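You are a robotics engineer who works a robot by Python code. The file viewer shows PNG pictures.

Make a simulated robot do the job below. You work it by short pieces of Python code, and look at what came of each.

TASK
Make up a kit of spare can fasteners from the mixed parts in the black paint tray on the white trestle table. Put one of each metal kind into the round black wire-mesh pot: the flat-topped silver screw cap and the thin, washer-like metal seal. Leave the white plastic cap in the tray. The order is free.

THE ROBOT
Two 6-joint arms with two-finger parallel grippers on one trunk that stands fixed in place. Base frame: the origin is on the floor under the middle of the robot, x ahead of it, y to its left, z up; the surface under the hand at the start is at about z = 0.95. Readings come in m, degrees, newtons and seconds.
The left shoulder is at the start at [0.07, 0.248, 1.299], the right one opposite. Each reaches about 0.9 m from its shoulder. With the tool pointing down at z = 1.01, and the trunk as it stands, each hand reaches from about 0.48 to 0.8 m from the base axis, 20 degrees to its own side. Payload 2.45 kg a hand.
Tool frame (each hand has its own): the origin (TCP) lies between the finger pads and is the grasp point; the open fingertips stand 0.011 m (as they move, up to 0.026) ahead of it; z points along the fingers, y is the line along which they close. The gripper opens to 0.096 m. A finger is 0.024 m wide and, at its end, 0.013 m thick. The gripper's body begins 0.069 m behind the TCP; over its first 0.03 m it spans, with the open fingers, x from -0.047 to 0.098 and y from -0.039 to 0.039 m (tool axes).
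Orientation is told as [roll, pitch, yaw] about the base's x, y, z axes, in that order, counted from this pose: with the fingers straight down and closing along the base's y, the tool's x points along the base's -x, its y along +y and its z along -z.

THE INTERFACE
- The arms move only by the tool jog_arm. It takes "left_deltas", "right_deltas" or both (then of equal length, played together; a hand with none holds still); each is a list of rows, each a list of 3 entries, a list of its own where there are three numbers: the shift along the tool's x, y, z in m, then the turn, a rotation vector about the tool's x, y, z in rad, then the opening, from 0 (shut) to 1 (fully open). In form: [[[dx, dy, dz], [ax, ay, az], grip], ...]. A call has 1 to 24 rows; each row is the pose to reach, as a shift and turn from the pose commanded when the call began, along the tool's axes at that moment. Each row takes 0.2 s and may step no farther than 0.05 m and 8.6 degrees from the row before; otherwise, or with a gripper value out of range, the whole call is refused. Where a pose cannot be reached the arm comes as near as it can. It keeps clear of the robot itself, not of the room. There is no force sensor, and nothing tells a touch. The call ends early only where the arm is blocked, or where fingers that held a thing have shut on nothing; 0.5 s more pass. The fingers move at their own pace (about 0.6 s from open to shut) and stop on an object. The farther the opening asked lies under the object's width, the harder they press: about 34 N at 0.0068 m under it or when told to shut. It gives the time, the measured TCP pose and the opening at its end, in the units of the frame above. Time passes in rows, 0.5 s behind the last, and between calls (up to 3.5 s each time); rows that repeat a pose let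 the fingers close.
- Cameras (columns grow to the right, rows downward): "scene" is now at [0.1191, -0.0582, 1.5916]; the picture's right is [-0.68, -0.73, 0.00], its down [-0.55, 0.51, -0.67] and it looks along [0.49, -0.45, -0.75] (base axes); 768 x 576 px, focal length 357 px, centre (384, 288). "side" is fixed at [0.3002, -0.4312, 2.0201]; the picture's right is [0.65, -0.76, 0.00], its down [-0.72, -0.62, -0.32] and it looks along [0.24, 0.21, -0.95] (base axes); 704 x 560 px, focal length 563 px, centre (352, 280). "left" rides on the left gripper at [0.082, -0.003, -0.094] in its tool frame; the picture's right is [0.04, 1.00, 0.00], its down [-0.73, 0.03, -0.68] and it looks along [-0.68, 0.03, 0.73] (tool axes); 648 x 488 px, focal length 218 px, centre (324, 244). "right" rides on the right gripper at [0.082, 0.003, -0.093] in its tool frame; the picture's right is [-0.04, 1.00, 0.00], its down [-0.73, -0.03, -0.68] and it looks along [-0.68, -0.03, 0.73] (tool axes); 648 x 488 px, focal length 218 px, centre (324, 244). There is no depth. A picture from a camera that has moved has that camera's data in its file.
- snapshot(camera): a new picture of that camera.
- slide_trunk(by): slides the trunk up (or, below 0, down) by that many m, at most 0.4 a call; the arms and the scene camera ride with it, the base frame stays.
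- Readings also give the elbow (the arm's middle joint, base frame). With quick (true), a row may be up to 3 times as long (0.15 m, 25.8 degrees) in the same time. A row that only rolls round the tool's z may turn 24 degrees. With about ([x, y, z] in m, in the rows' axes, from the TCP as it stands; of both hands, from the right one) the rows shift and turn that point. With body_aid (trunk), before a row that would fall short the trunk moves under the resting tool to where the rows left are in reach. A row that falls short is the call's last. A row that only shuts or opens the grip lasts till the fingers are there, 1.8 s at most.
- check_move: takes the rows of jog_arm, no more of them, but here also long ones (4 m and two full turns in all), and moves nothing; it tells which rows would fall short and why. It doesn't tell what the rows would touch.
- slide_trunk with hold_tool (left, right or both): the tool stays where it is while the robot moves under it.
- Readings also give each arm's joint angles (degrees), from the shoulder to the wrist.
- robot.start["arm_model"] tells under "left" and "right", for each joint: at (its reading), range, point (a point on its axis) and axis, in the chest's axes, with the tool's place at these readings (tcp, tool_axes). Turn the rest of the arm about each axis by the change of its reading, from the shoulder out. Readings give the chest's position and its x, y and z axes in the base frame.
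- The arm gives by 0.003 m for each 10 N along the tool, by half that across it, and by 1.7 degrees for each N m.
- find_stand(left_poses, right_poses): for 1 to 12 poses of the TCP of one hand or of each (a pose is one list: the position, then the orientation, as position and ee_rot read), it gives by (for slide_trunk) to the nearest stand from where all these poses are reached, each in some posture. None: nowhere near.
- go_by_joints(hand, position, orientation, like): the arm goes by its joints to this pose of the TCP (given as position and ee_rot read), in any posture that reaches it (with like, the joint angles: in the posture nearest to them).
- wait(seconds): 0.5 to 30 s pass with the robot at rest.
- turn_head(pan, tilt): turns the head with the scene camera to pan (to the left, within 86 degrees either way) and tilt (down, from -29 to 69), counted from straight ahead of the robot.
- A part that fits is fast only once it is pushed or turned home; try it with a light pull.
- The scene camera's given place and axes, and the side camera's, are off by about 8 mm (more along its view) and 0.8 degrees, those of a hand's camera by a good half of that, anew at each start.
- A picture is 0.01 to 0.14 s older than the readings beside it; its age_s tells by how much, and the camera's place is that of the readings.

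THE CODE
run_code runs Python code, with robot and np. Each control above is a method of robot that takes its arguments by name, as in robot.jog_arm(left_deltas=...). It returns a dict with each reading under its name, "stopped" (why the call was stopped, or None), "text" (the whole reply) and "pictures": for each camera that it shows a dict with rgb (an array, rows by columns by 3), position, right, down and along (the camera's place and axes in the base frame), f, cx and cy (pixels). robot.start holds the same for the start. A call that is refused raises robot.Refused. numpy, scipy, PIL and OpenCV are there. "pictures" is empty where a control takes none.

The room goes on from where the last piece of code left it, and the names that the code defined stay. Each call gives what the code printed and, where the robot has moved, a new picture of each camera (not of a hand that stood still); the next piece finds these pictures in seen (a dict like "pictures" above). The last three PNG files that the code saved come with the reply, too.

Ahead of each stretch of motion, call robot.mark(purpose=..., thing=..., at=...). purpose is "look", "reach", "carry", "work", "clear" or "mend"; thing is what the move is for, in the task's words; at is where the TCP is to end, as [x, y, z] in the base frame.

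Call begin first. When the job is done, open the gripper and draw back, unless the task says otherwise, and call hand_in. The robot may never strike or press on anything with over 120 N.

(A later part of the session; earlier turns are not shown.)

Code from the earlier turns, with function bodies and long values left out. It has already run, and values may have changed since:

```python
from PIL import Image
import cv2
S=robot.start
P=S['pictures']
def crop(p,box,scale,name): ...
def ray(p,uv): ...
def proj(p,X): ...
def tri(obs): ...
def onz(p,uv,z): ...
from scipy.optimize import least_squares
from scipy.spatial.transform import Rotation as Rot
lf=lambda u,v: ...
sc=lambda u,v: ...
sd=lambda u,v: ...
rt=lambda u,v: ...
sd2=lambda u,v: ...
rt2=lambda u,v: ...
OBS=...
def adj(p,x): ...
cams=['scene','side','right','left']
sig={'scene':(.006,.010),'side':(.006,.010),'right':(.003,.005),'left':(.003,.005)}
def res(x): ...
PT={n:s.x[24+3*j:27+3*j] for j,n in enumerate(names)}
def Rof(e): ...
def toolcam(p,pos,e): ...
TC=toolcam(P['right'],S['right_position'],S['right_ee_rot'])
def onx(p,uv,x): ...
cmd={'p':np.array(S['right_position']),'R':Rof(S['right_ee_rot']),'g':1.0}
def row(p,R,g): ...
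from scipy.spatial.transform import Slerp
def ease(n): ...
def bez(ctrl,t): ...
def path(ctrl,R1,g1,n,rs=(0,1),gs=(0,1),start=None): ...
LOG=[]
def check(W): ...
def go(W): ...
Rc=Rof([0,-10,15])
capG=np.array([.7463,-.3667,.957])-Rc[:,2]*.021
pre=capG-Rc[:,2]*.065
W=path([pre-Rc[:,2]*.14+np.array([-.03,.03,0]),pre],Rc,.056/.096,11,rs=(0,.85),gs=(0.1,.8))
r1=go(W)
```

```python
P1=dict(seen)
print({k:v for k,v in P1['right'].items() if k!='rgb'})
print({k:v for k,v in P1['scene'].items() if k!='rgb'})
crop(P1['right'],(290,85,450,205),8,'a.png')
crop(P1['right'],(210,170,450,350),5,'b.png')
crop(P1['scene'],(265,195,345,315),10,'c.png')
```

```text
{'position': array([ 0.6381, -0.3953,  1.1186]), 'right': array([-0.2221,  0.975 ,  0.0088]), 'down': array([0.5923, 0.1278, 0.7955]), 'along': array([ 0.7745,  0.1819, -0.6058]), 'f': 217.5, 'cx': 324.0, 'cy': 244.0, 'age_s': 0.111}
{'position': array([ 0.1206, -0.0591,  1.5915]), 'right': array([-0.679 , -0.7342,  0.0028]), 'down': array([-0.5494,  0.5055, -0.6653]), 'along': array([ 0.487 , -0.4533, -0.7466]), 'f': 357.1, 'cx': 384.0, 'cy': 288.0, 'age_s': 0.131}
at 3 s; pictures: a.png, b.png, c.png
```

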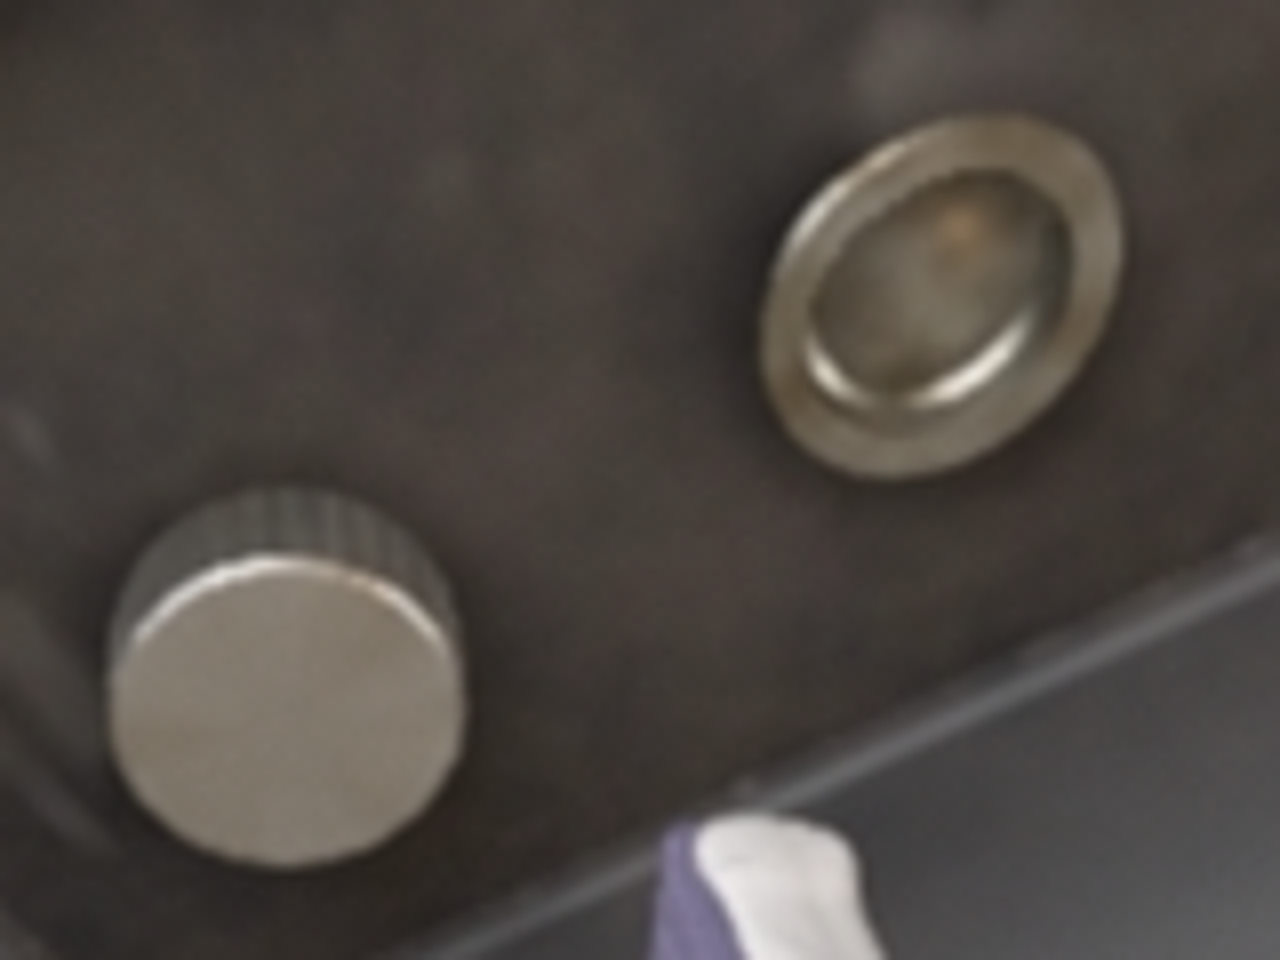

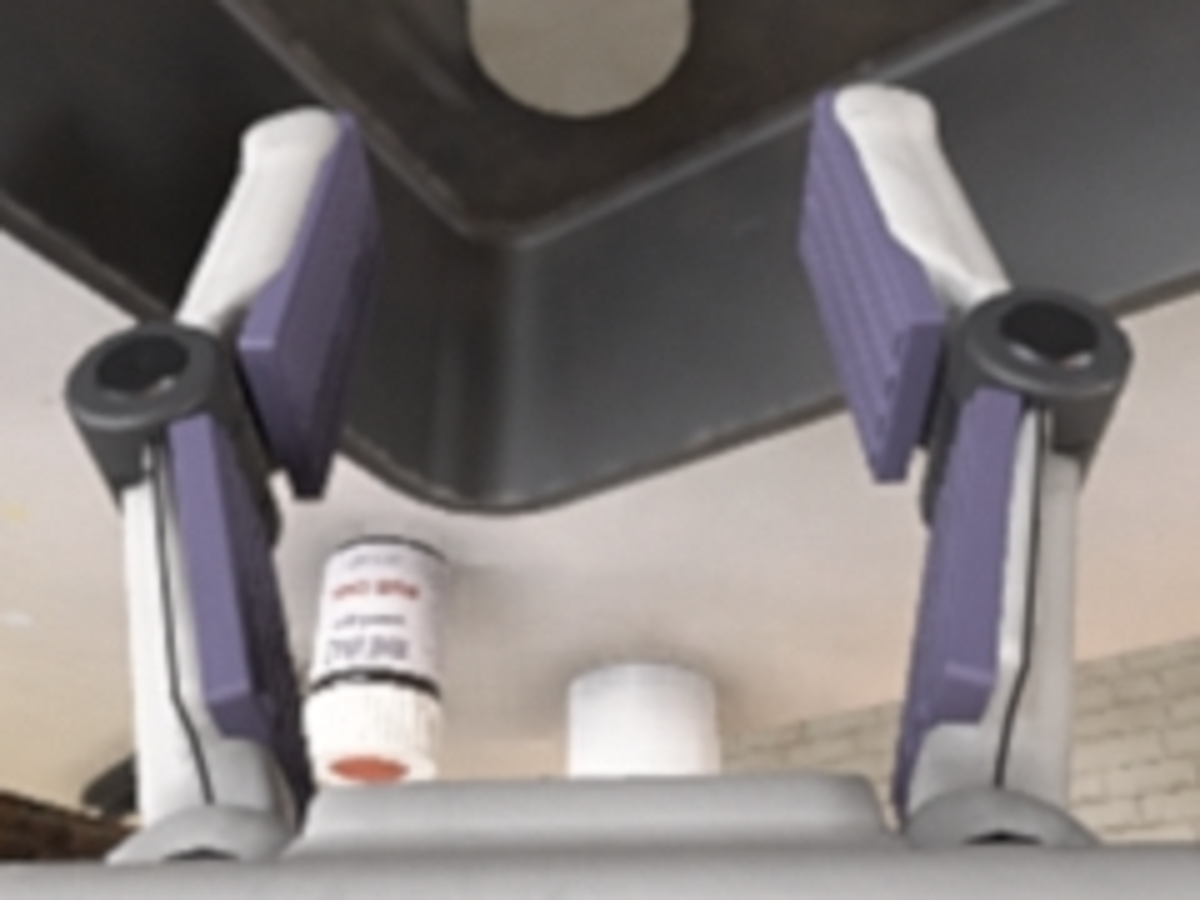

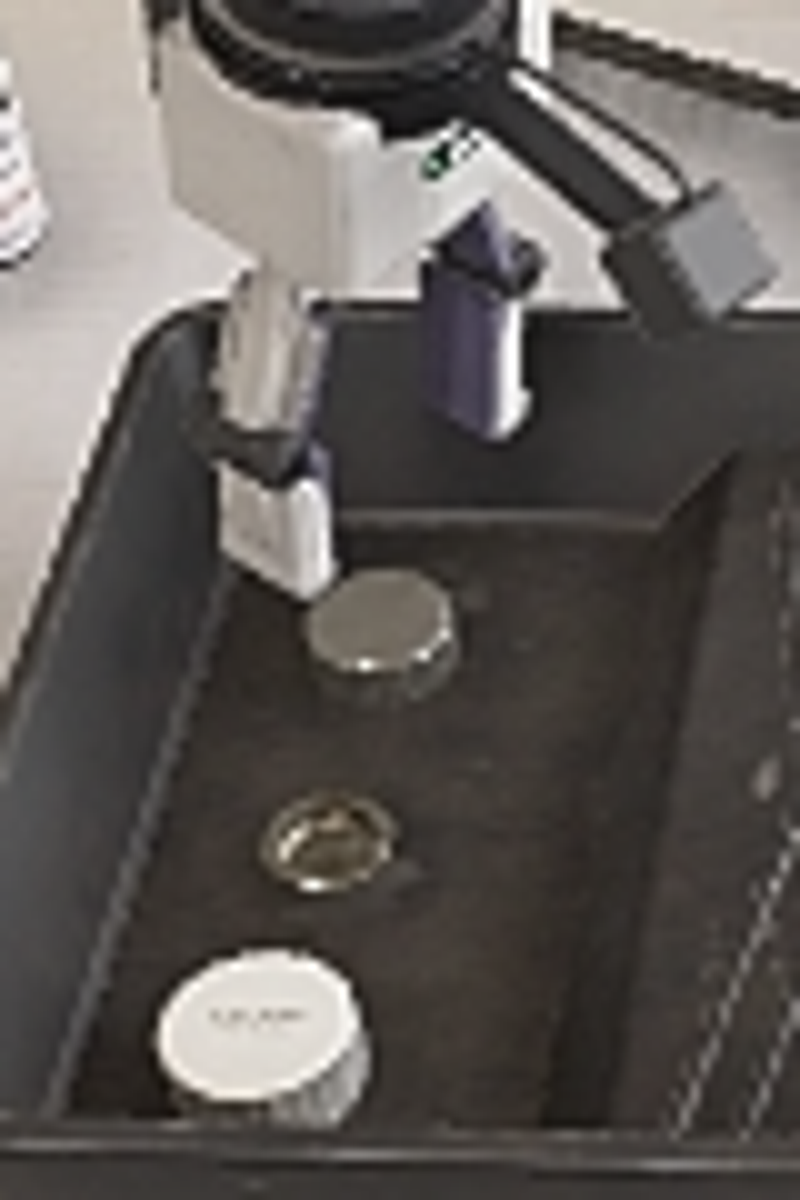

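```python
def adjc(p,x):  # mount error in camera axes
    M=np.stack([p['right'],p['down'],p['along']],1);q=dict(p)
    q['position']=p['position']+M@x[:3]
    M2=M@Rot.from_rotvec(x[3:6]).as_matrix()
    q['right'],q['down'],q['along']=M2.T
    return q
V={'scene':('scene',P['scene']),'side':('side',P['side']),'right':('right',P['right']),'left':('left',P['left']),'r1':('right',P1['right'])}
A=lambda u,v:(290+u/8,85+v/8)
B=lambda u,v:(210+u/5,170+v/5)
OBS2={k:list(v) for k,v in OBS.items()}
OBS2['fl'].append(('r1',B(497,243)));OBS2['fr'].append(('r1',(224,139)));OBS2['ramp'].append(('r1',(184,132)));OBS2['pill'].append(('r1',B(368,770)));OBS2['sdtip'].append(('r1',(198,289)))
CIRC={'cap':[('r1',A(*q)) for q in[(109,705),(288,868),(467,705),(288,553),(160,820),(415,820),(155,610),(420,610)]],
'seal':[('r1',A(*q)) for q in[(760,345),(893,481),(1125,238),(1000,112),(830,182),(1050,408),(795,438),(1090,148)]],
'white':[('r1',q) for q in[(594.5,20),(512,105.5),(494,86),(578,2.5)]]}
CAPB=[('r1',A(*q)) for q in[(288,484),(180,522),(395,520)]]
PADS=[(.0962,0,[(-1,1,0,(150+560/6,180+150/6)),(-1,-1,0,(150+627/6,180+340/6)),(-1,1,1,(150+385/6,180+482/6)),(-1,-1,1,(150+492/6,180+657/6)),
 (1,1,0,(370+258/6,180+107/6)),(1,-1,0,(370+207/6,180+305/6)),(1,1,1,(370+455/6,180+432/6)),(1,-1,1,(370+362/6,180+627/6))]),
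 (.0562,1,[(-1,1,0,B(354,113)),(-1,1,1,B(272,345)),(-1,-1,1,B(320,497)),(1,1,0,B(816,93)),(1,-1,0,B(798,242)),(1,1,1,B(910,324)),(1,-1,1,B(875,481))])]
def solve():
    names=list(OBS2);cn=list(CIRC);vn=[v for v in V if V[v][0]=='right']
    def unpack(x):
        i=24;pts={n:x[i+3*j:i+3*j+3] for j,n in enumerate(names)};i+=3*len(names)
        rad=dict(zip(cn,x[i:i+len(cn)]));i+=len(cn)
        ex=x[i:i+7];i+=7
        ve={v:x[i+6*j:i+6*j+6] for j,v in enumerate(vn)}
        m={c:x[6*k:6*k+6] for k,c in enumerate(cams)}
        C={v:adjc(p,m[c]+(ve[v] if v in ve else 0)) for v,(c,p) in V.items()}
        return m,pts,rad,ex,ve,C
    def res(x):
        m,pts,rad,ex,ve,C=unpack(x);r=[]
        for c in cams:r+=list(m[c][:3]/sig[c][0])+list(m[c][3:]/sig[c][1])
        for v in vn:r+=list(ve[v][:3]/.0005)+list(ve[v][3:]/.0015)
        for n in names:
            for c,uv in OBS2[n]:r+=list((proj(C[c],pts[n])-uv)/(0.4 if n in('cap','seal','white') else 1.2))
        for n in cn:
            for c,uv in CIRC[n]:r.append((np.linalg.norm(onz(C[c],uv,pts[n][2])-pts[n])-rad[n])/.0004)
        for c,uv in CAPB:r.append((np.linalg.norm(onz(C[c],uv,ex[0])[:2]-pts['cap'][:2])-rad['cap'])/.0005)
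        T=adjc(TC,m['right'])
        for gap,k,L in PADS:
            for sy,sx,b,uv in L:
                r+=list((proj(T,[sx*ex[1+b],sy*(gap/2+b*ex[6]),ex[3+k]-b*ex[5]])-uv)/.7)
        r.append((ex[3]-.011)/.0007)
        return np.array(r)
    x0=np.concatenate([np.zeros(24)]+[PT[n] for n in names]+[[.02]*len(cn),[.951,.011,.011,.011,.023,.035,0],np.zeros(6*len(vn))])
    s=least_squares(res,x0,x_scale=.001);sd_=np.sqrt(np.diag(np.linalg.inv(s.jac.T@s.jac)))
    m,pts,rad,ex,ve,C=unpack(s.x);_,sp,_,se,_,_=unpack(sd_)
    print('cost',s.cost,len(s.fun));print({c:m[c].round(4) for c in m})
    for n in names:print(n,pts[n].round(4),sp[n].round(4))
    print({k:round(v,4) for k,v in rad.items()},'floor,w,w2,ztopen,zt56,len,toe',ex.round(4),se.round(4))
    return m,pts,rad,ex,C
M,PT,RAD,EX,C=solve()
```

```text
cost 24.473526140586067 182
{'scene': array([ 0.0042, -0.0025,  0.0027,  0.0055,  0.0014,  0.001 ]), 'side': array([-0.0001, -0.0022,  0.0022,  0.0126,  0.0055, -0.0042]), 'right': array([-0.0001,  0.0054, -0.0001, -0.0057, -0.0082,  0.004 ]), 'left': array([ 0.0016, -0.0025, -0.0001,  0.0002,  0.0002,  0.0035])}
cap [ 0.7488 -0.3682  0.9678] [0.001  0.0006 0.0015]
seal [ 0.6994 -0.3192  0.9599] [0.0008 0.0007 0.0014]
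white [ 0.6501 -0.27    0.9721] [0.0007 0.0009 0.0013]
fl [ 0.8146 -0.3719  0.9561] [0.0037 0.0013 0.0042]
fr [ 0.7422 -0.4514  0.9539] [0.0035 0.002  0.0057]
ramp [ 0.7296 -0.4691  0.9762] [0.0028 0.0023 0.0046]
rimfl [ 0.8382 -0.3735  1.0063] [0.0022 0.0019 0.0026]
rimnl [ 0.6462 -0.1857  1.0149] [0.003  0.0017 0.0056]
pottop [ 0.4715 -0.5875  1.0449] [0.0013 0.0027 0.0036]
potbot [ 0.472  -0.5884  0.9542] [0.0015 0.0028 0.0046]
pill [ 0.9818 -0.3824  1.0206] [0.0028 0.0016 0.0022]
sdtip [ 1.0392 -0.5369  0.9509] [0.0036 0.0023 0.0029]
{'cap': np.float64(0.0188), 'seal': np.float64(0.0158), 'white': np.float64(0.0216)} floor,w,w2,ztopen,zt56,len,toe [0.9548 0.0118 0.0111 0.0111 0.0236 0.0423 0.0016] [0.0017 0.0002 0.0002 0.0007 0.0007 0.0003 0.0002]
at 3 s; pictures: none, as the robot has not moved
```

```python
off=np.array(r1['right_position'])-cmd['p']
capG=np.array([PT['cap'][0],PT['cap'][1],.9590])-Rc[:,2]*.0255-off*.7+np.array([.0006,0,0])
print(capG)
robot.mark(purpose="reach",thing="flat-topped silver screw cap",at=[float(v) for v in capG])
W=path([capG],Rc,cmd['g'],6)+[(capG,Rc,.029/.096)]
r2=go(W)
P2=r2['pictures'];print(P2.keys())
crop(P2['right'],(230,150,430,350),6,'a.png')
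```

```text
[ 0.74420013 -0.36868738  0.98424802]
stopped None t 6.2 cmd [ 0.7442 -0.3687  0.9842] pos [0.7426, -0.3705, 0.9842] [0.1, -10.0, 15.0] gap 0.0365 [101.9, 12.4, 0.0, 46.6, 3.1, -46.1, -29.3] [0.005, -0.0004, 1.2991]
dict_keys([])
Traceback (most recent call last):
  File "code10", line 9, in <module>
    crop(P2['right'],(230,150,430,350),6,'a.png')
         ~~^^^^^^^^^
KeyError: 'right'
at 6 s; pictures: scene, right, side
```

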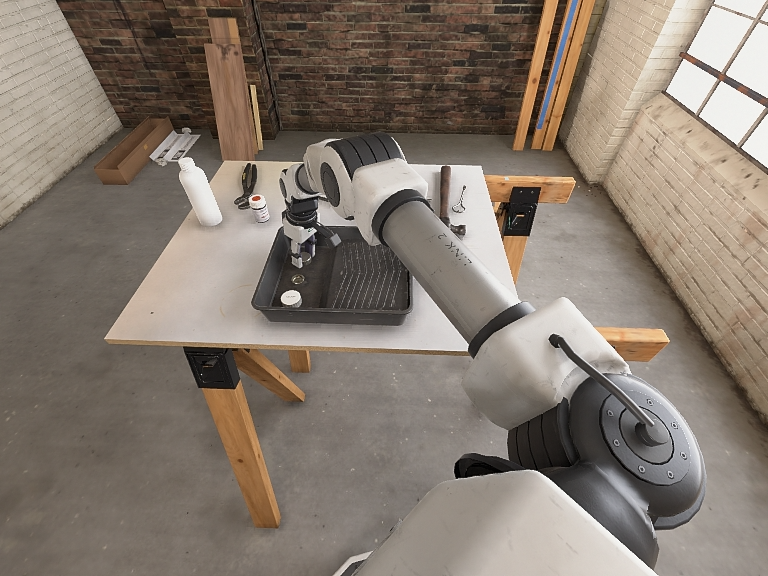

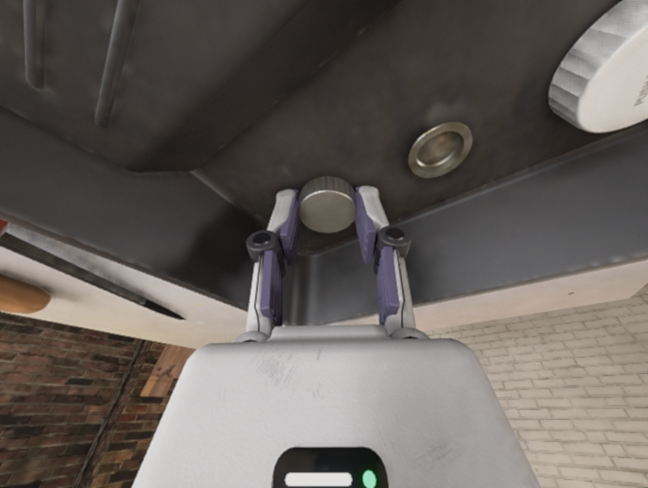

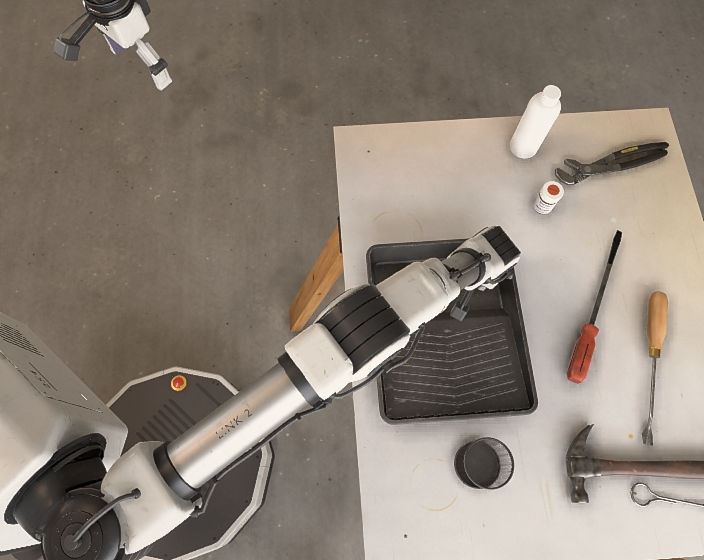

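```python
P2=dict(seen)
crop(P2['right'],(230,150,430,300),6,'a.png')
crop(P2['right'],(400,110,480,190),12,'b.png')
crop(P2['scene'],(265,215,345,315),10,'c.png')
```

```text
at 6 s; pictures: a.png, b.png, c.png
```

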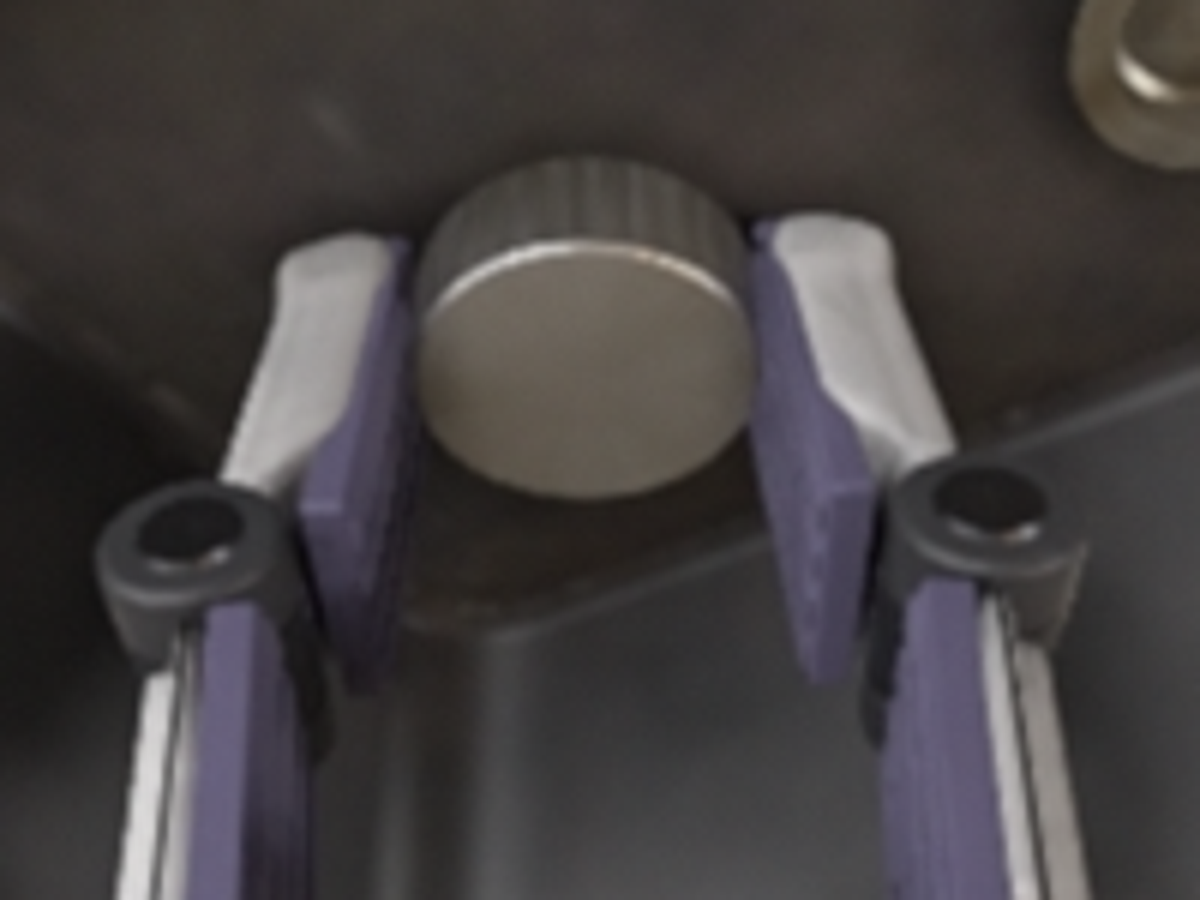

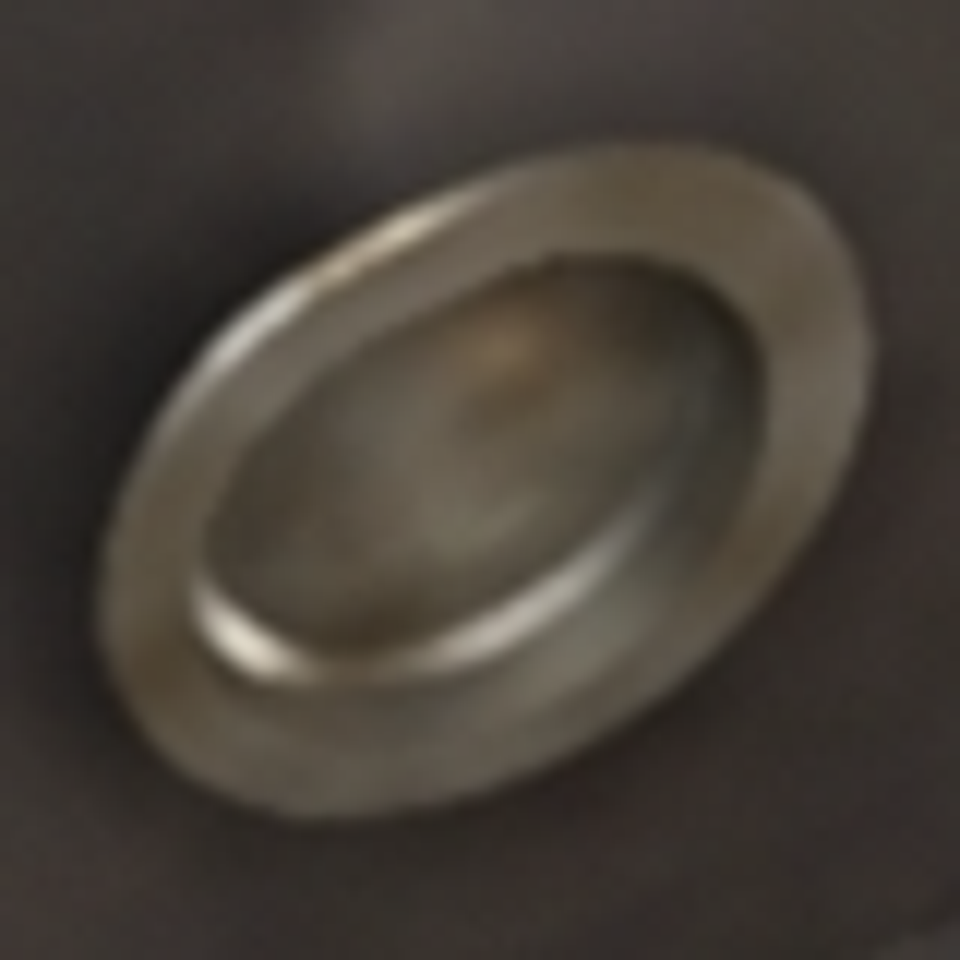

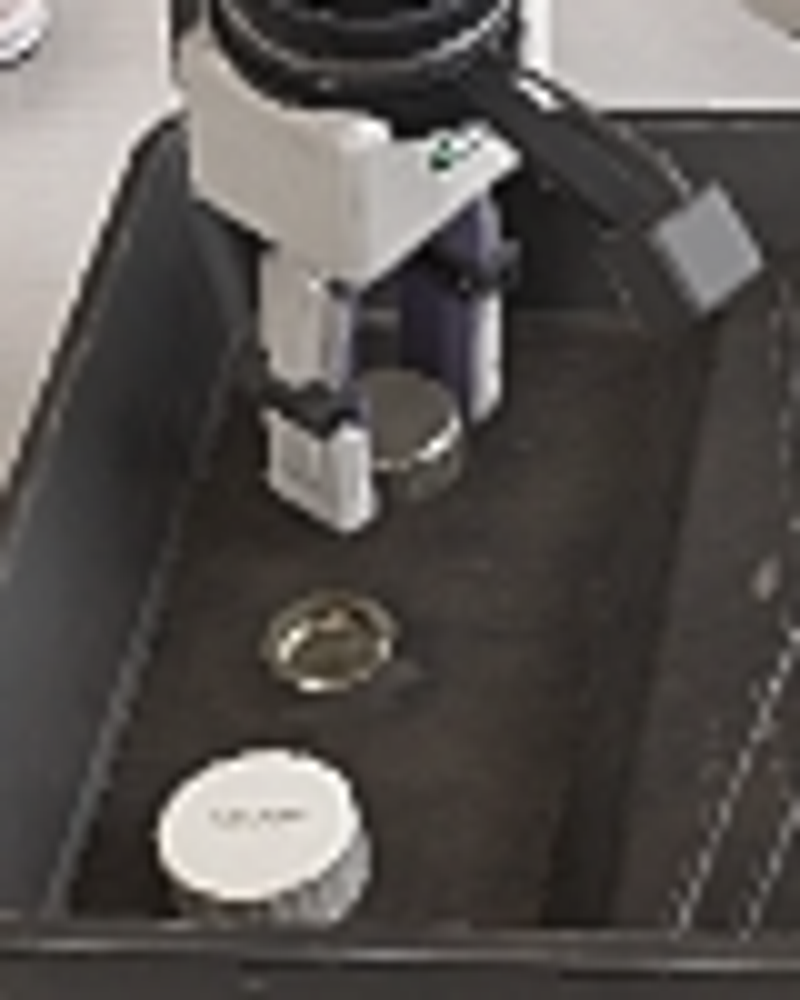

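```python
A2=lambda u,v:(230+u/6,150+v/6)
B2=lambda u,v:(400+u/12,110+v/12)
V['r2']=('right',P2['right'])
CIRC['seal']+=[('r2',B2(*q)) for q in[(98,605),(340,822),(877,355),(650,140),(300,270),(690,680),(155,750),(815,200)]]
OBS2['cap2']=[];PT['cap2']=PT['cap'].copy()
OBS2['fl'].append(('r2',A2(485,635)));OBS2['fr'].append(('r2',(192,171)));OBS2['ramp'].append(('r2',(132,170.5)))
del OBS2['cap2']
PADS.append((.0365,1,[]))
CIRC['pottop']=[rt2(*q) for q in[(95,110),(200,3),(690,490),(570,606),(255,400),(510,160)]]+[sd2(*q) for q in[(208,380),(425,155),(668,400),(465,625)]]+[sc(*q) for q in[(938,190),(1025,130),(1121,195),(1035,250)]]
OBS2['pottop']=OBS2['pottop'][:2];OBS2['potbot']=OBS2['potbot'][:2]
M,PT,RAD,EX,C=solve()
T=adjc(TC,M['right'])
for q in[(280,265),(892,240),(222,480),(955,455),(97,570),(1087,535),(192,530),(990,500),(408,240),(757,222)]:
    print(q,onx(T,A2(*q),.010),onx(T,A2(*q),.0118),onx(T,A2(*q),.016))
# cap top in this view
pts=[A2(*q) for q in[(418,365),(585,500),(755,355),(585,238),(470,465),(705,460)]]
f=least_squares(lambda x:[np.linalg.norm(onz(C['r2'],uv,x[2])-x)-RAD['cap'] for uv in pts],PT['cap'],x_scale=.001);print(f.x, Rof(r2['right_ee_rot']).T@(f.x-r2['right_position']))
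```

```text
cost 50.56150672205335 212
{'scene': array([ 0.0073,  0.0001,  0.0059,  0.0066, -0.0032,  0.0078]), 'side': array([ 0.0022, -0.0014,  0.0046,  0.0134,  0.0037, -0.0048]), 'right': array([-0.    ,  0.0055, -0.0002, -0.0059, -0.0083,  0.0039]), 'left': array([ 0.0017, -0.0026,  0.0001, -0.0002,  0.0002,  0.004 ])}
cap [ 0.7488 -0.3679  0.9677] [0.0009 0.0005 0.0013]
seal [ 0.6994 -0.319   0.9596] [0.0006 0.0006 0.0012]
white [ 0.6501 -0.2698  0.9719] [0.0006 0.0008 0.0011]
fl [ 0.8133 -0.3703  0.9569] [0.003  0.0009 0.0028]
fr [ 0.7411 -0.4507  0.9559] [0.0026 0.0016 0.0036]
ramp [ 0.7309 -0.4689  0.975 ] [0.0019 0.0017 0.0026]
rimfl [ 0.8379 -0.3733  1.0062] [0.0022 0.0019 0.0025]
rimnl [ 0.6461 -0.1858  1.0151] [0.0029 0.0016 0.0055]
pottop [ 0.4737 -0.5879  1.0428] [0.0009 0.0017 0.0024]
potbot [ 0.4735 -0.5886  0.9513] [0.0025 0.003  0.0066]
pill [ 0.9812 -0.382   1.0207] [0.0027 0.0015 0.002 ]
sdtip [ 1.0381 -0.5359  0.9513] [0.0034 0.0021 0.0028]
{'cap': np.float64(0.0188), 'seal': np.float64(0.0158), 'white': np.float64(0.0216), 'pottop': np.float64(0.0413)} floor,w,w2,ztopen,zt56,len,toe [0.9547 0.0118 0.0111 0.011  0.0236 0.0423 0.0016] [0.0015 0.0002 0.0002 0.0007 0.0007 0.0003 0.0002]
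(280, 265) [ 0.01   -0.0315  0.025 ] [ 0.0118 -0.0306  0.0218] [ 0.016  -0.0286  0.0143]
(892, 240) [0.01   0.0318 0.0246] [0.0118 0.0311 0.0215] [0.016  0.0292 0.014 ]
(222, 480) [ 0.01   -0.0306 -0.0105] [ 0.0118 -0.0298 -0.0128] [ 0.016  -0.0278 -0.018 ]
(955, 455) [ 0.01    0.0306 -0.0109] [ 0.0118  0.0299 -0.0131] [ 0.016   0.0281 -0.0183]
(97, 570) [ 0.01   -0.0385 -0.0212] [ 0.0118 -0.0374 -0.0232] [ 0.016  -0.0349 -0.0278]
(1087, 535) [ 0.01    0.0384 -0.0212] [ 0.0118  0.0375 -0.0232] [ 0.016   0.0352 -0.0278]
(192, 530) [ 0.01   -0.0318 -0.0168] [ 0.0118 -0.0309 -0.0189] [ 0.016  -0.0289 -0.0238]
(990, 500) [ 0.01    0.0321 -0.0167] [ 0.0118  0.0313 -0.0188] [ 0.016   0.0295 -0.0237]
(408, 240) [ 0.01   -0.0184  0.0291] [ 0.0118 -0.0179  0.0258] [ 0.016  -0.0166  0.0181]
(757, 222) [0.01   0.0186 0.0296] [0.0118 0.0181 0.0263] [0.016  0.0171 0.0186]
[ 0.74856366 -0.36818168  0.96656187] [-0.00320102  0.00066358  0.01847584]
at 6 s; pictures: none, as the robot has not moved
```

```python
Rv=Rof([0,0,15])
hov=np.array([.4735,-.588,1.092])
W=path([cmd['p']+[-.012,-.003,.17],hov+[.05,.04,.085],hov],Rv,cmd['g'],16,rs=(.15,.85))
print(np.array([w[0] for w in W]).round(3))
t=robot.check_move(right_deltas=[row(*w) for w in W])['text'];print(t)
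if 'every row' in t:
    robot.mark(purpose="carry",thing="flat-topped silver screw cap",at=[.4735,-.588,1.042])
    r3=go(W)
```

```text
[[ 0.743 -0.369  0.997]
 [ 0.74  -0.371  1.015]
 [ 0.733 -0.376  1.037]
 [ 0.721 -0.385  1.061]
 [ 0.705 -0.398  1.084]
 [ 0.683 -0.415  1.104]
 [ 0.659 -0.435  1.12 ]
 [ 0.632 -0.457  1.131]
 [ 0.605 -0.48   1.138]
 [ 0.578 -0.502  1.14 ]
 [ 0.552 -0.524  1.138]
 [ 0.528 -0.543  1.133]
 [ 0.508 -0.56   1.124]
 [ 0.491 -0.573  1.113]
 [ 0.48  -0.583  1.102]
 [ 0.474 -0.588  1.092]]
every row is in reach
stopped None t 9.9 cmd [ 0.4735 -0.588   1.092 ] pos [0.4717, -0.5894, 1.0907] [0.0, 0.0, 15.2] gap 0.0365 [149.9, 59.2, 0.0, 92.3, -60.6, -58.5, -12.8] [0.0038, -0.0022, 1.2997]
at 10 s; pictures: scene, right, side
```

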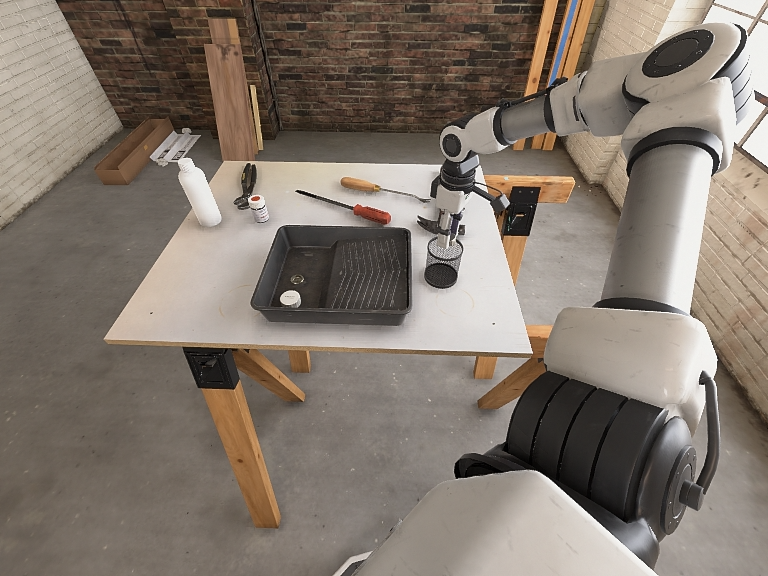

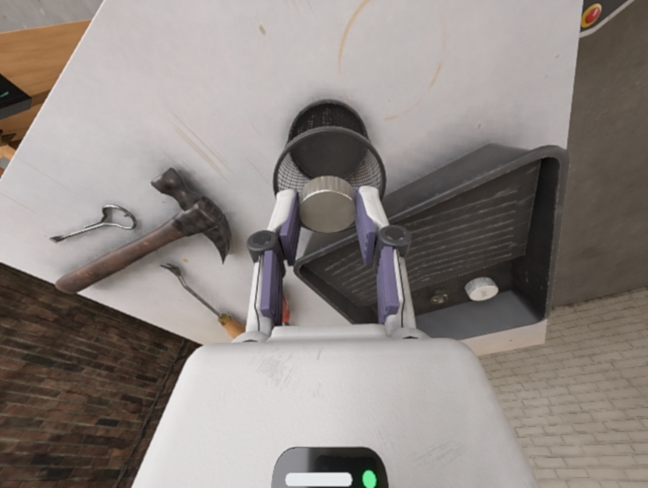

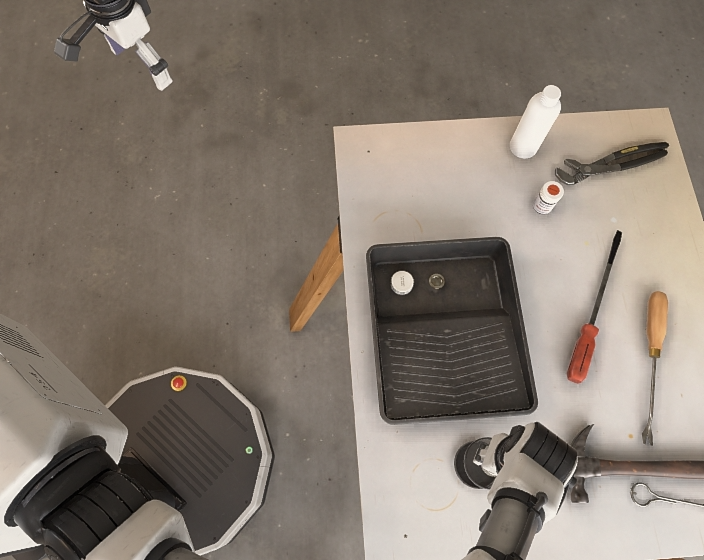

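```python
P3=dict(seen)
crop(P3['right'],(255,85,405,245),7,'a.png')
im=np.array(Image.open('a.png'))
c3=adjc(P3['right'],M['right'])
th=np.linspace(0,2*np.pi,48,endpoint=False)
for z in(PT['pottop'][2],.951):
    for uv in proj(c3,np.c_[PT['pottop'][0]+.0413*np.cos(th),PT['pottop'][1]+.0413*np.sin(th),z+0*th]):
        cv2.circle(im,(int((uv[0]-255)*7),int((uv[1]-85)*7)),2,(255,0,0),-1)
Image.fromarray(im).save('a.png')
crop(P3['scene'],(405,190,495,300),9,'b.png')
```

```text
at 10 s; pictures: a.png, b.png
```

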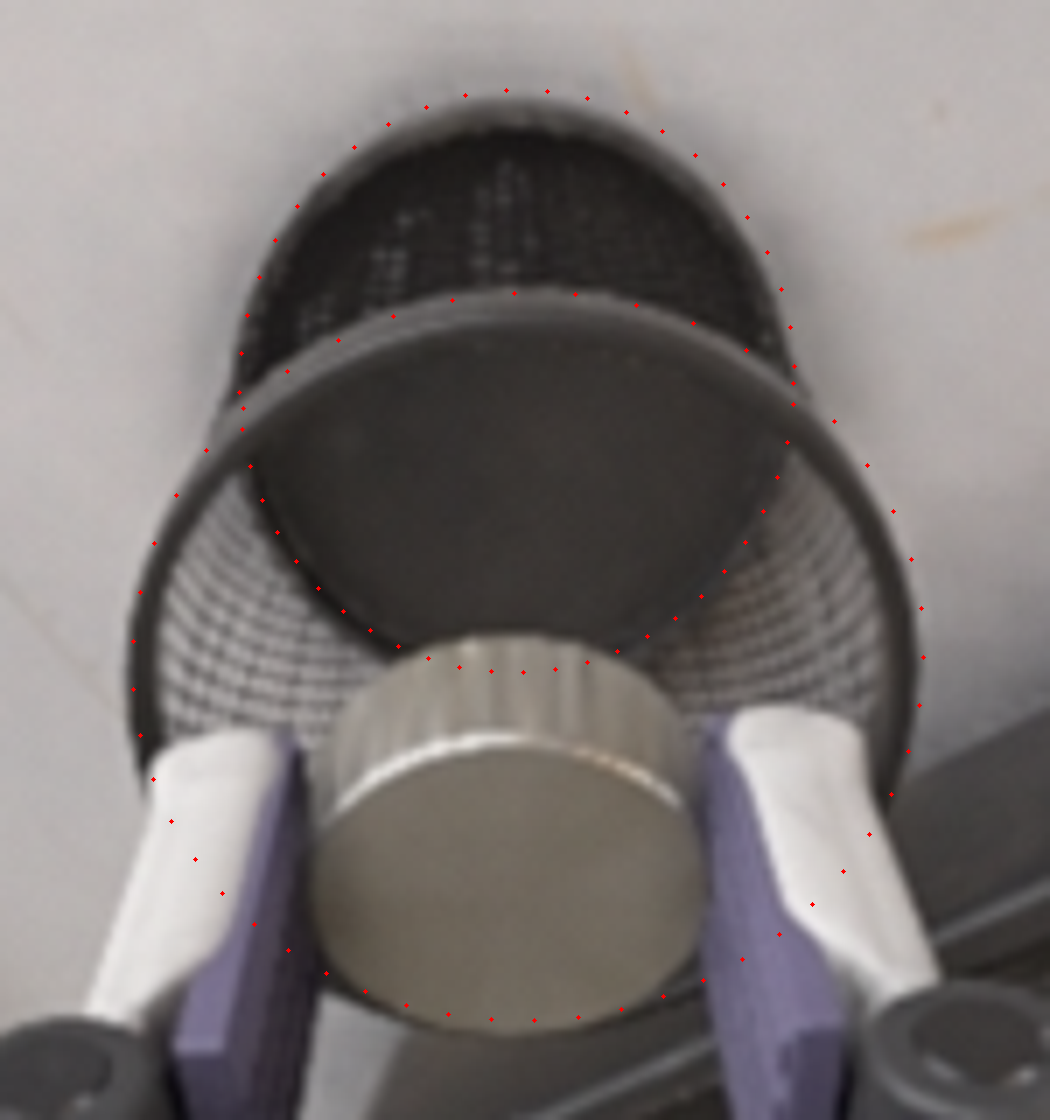

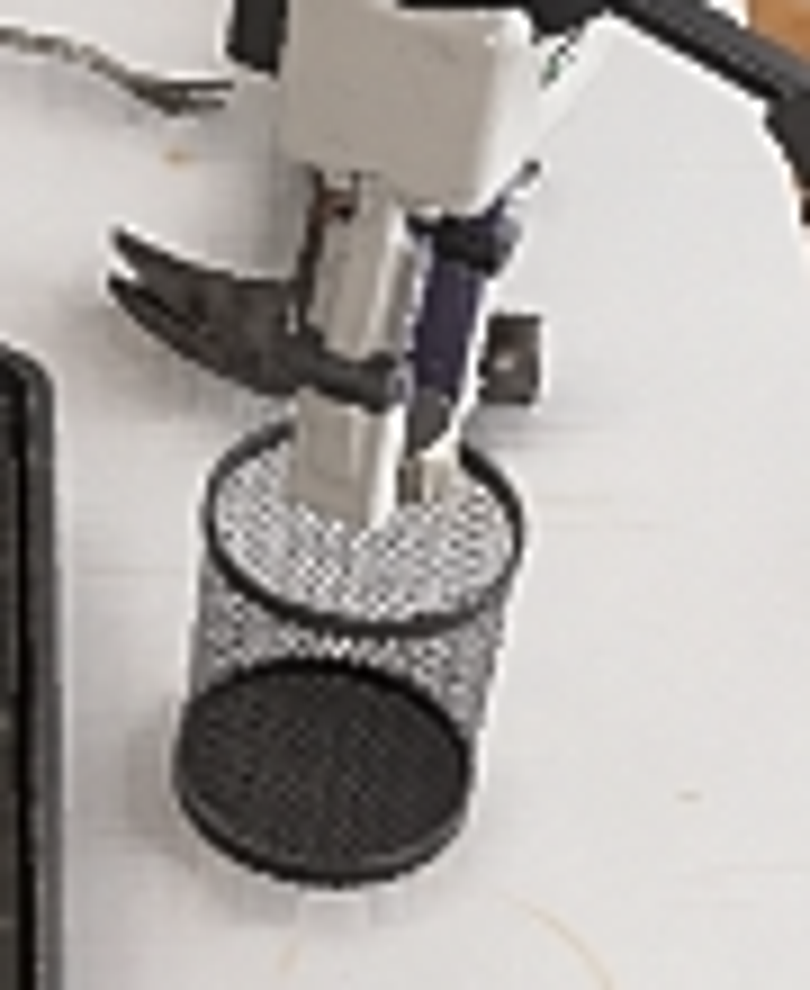

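```python
rel=cmd['p']+np.array([.0020,.0008,0]);rel[2]=1.039
robot.mark(purpose="carry",thing="flat-topped silver screw cap",at=[float(v) for v in rel])
W=path([rel+[0,0,.035],rel],Rv,cmd['g'],5)+[(rel,Rv,.042/.096)]
r4=go(W)
```

```text
stopped None t 11.3 cmd [ 0.4755 -0.5872  1.039 ] pos [0.4747, -0.5897, 1.0394] [-0.1, 0.1, 15.1] gap 0.0407 [141.1, 58.1, 0.0, 91.3, -59.2, -50.3, -13.6] [0.0054, -0.0028, 1.2989]
at 11 s; pictures: scene, right, side
```

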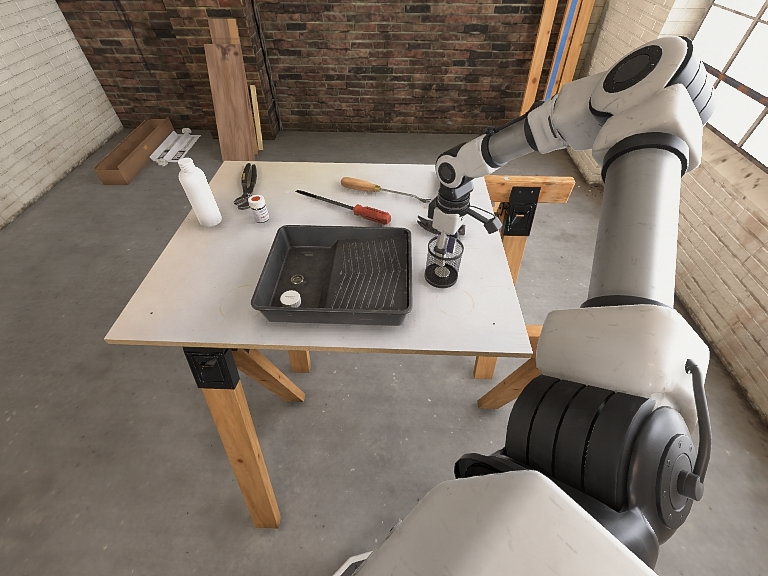

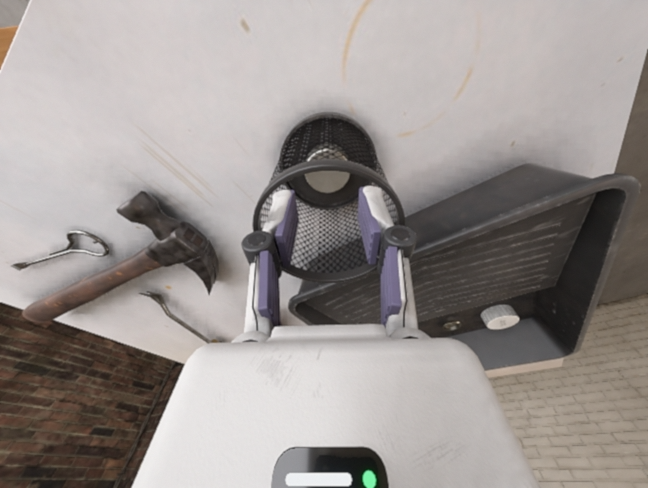

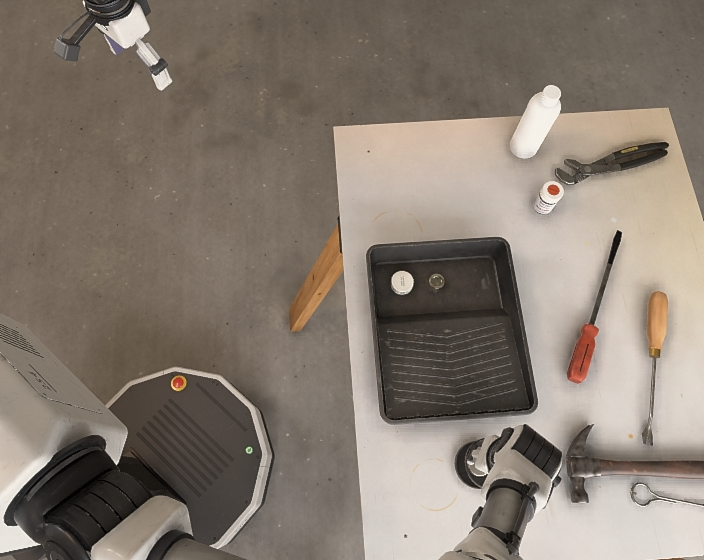

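```python
up=cmd['p']+[0,0,.048]
W1=path([up],Rv,cmd['g'],3)
sealG=np.array([PT['seal'][0]+.0005,PT['seal'][1]+.0012,.9805])
spre=sealG+[0,0,.018]
W2=path([up+[.02,.025,.05],spre+[0,0,.17],spre],Rv,.047/.096,15,gs=(.1,.4),start=W1[-1])
print(np.array([w[0] for w in W2]).round(3))
t=robot.check_move(right_deltas=[row(*w) for w in W1+W2+[(sealG-[0,0,.003],Rv,.5)]])['text'];print(t)
if 'every row' in t:
    robot.mark(purpose="clear",thing="flat-topped silver screw cap",at=[float(v) for v in up])
    go(W1)
    robot.mark(purpose="reach",thing="thin, washer-like metal seal",at=[float(v) for v in sealG])
    r5=go(W2)
```

```text
[[ 0.482 -0.58   1.096]
 [ 0.493 -0.566  1.106]
 [ 0.508 -0.548  1.114]
 [ 0.526 -0.526  1.12 ]
 [ 0.547 -0.5    1.125]
 [ 0.57  -0.473  1.127]
 [ 0.594 -0.445  1.125]
 [ 0.618 -0.416  1.121]
 [ 0.641 -0.389  1.111]
 [ 0.662 -0.364  1.097]
 [ 0.679 -0.343  1.078]
 [ 0.691 -0.329  1.054]
 [ 0.697 -0.321  1.031]
 [ 0.699 -0.318  1.012]
 [ 0.7   -0.318  0.998]]
every row is in reach
stopped None t 12.9 cmd [ 0.4755 -0.5872  1.087 ] pos [0.4745, -0.5886, 1.0851] [0.0, 0.0, 15.1] gap 0.04 [148.4, 58.6, 0.0, 91.9, -59.7, -57.4, -13.3] [0.0055, -0.0033, 1.2988]
stopped stopped in row 15 (right hand): the arm was blocked; the commanded pose is now the measured one t 16.6 cmd [ 0.6999 -0.3178  0.9985] pos [0.7062, -0.3166, 1.0384] [-0.3, -1.5, 14.7] gap 0.04 [111.7, 7.0, 0.0, 58.2, -2.9, -51.7, -19.5] [0.0038, -0.0002, 1.2987]
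at 17 s; pictures: scene, right, side
```

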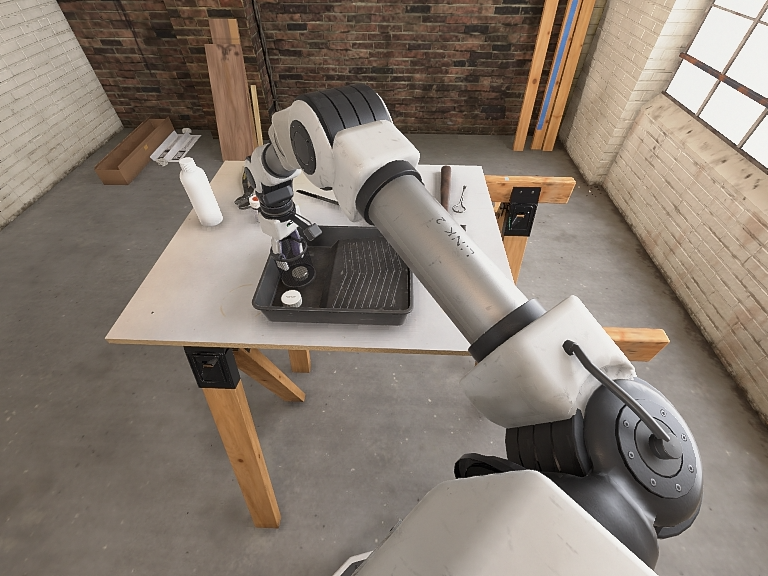

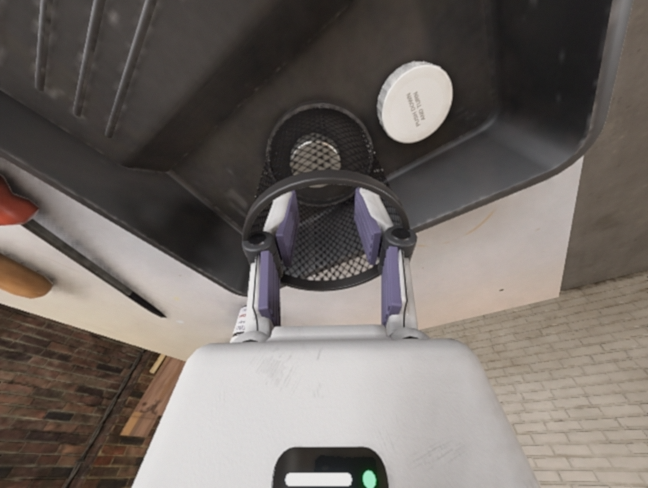

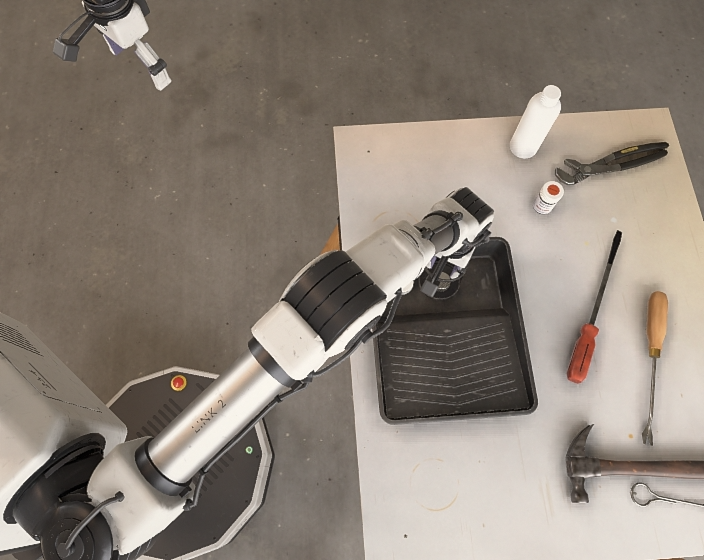

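```python
P5=dict(seen)
print(r5['text'])
cmd['p']=np.array(r5['right_position']);cmd['R']=Rof(r5['right_ee_rot'])
crop(P5['right'],(225,85,435,305),5,'a.png')
crop(P5['scene'],(255,215,345,320),10,'b.png')
crop(P5['side'],(400,230,510,320),10,'c.png')
```

```text
time: 16.6
left_position: [0.5621, 0.2491, 1.2653]
left_ee_rot: [0.0, 0.0, 0.1]
left_finger_gap: 0.0959
left_joint angles: [151.4, 0.0, 0.0, 93.6, 0.0, -57.6, 0.0]
left_elbow: [0.2793, 0.2465, 1.6138]
right_position: [0.7062, -0.3166, 1.0384]
right_ee_rot: [-0.3, -1.5, 14.7]
right_finger_gap: 0.04
right_joint angles: [111.7, 7.0, 0.0, 58.2, -2.9, -51.7, -19.5]
right_elbow: [0.4306, -0.2925, 1.4097]
right joints allow a turn about the tool's z of: [190.0, -150.0]
trunk travel left (down, up): [-0.785, 0.055]
chest position: [0.0038, -0.0002, 1.2987]
chest axes: [[1.0, 0.0006, -0.0034], [-0.0006, 1.0, -0.0003], [0.0034, 0.0003, 1.0]]
head pan, tilt: [-42.8, 48.1]
stopped in row 15 (right hand): the arm was blocked; the commanded pose is now the measured one
at 17 s; pictures: a.png, b.png, c.png
```

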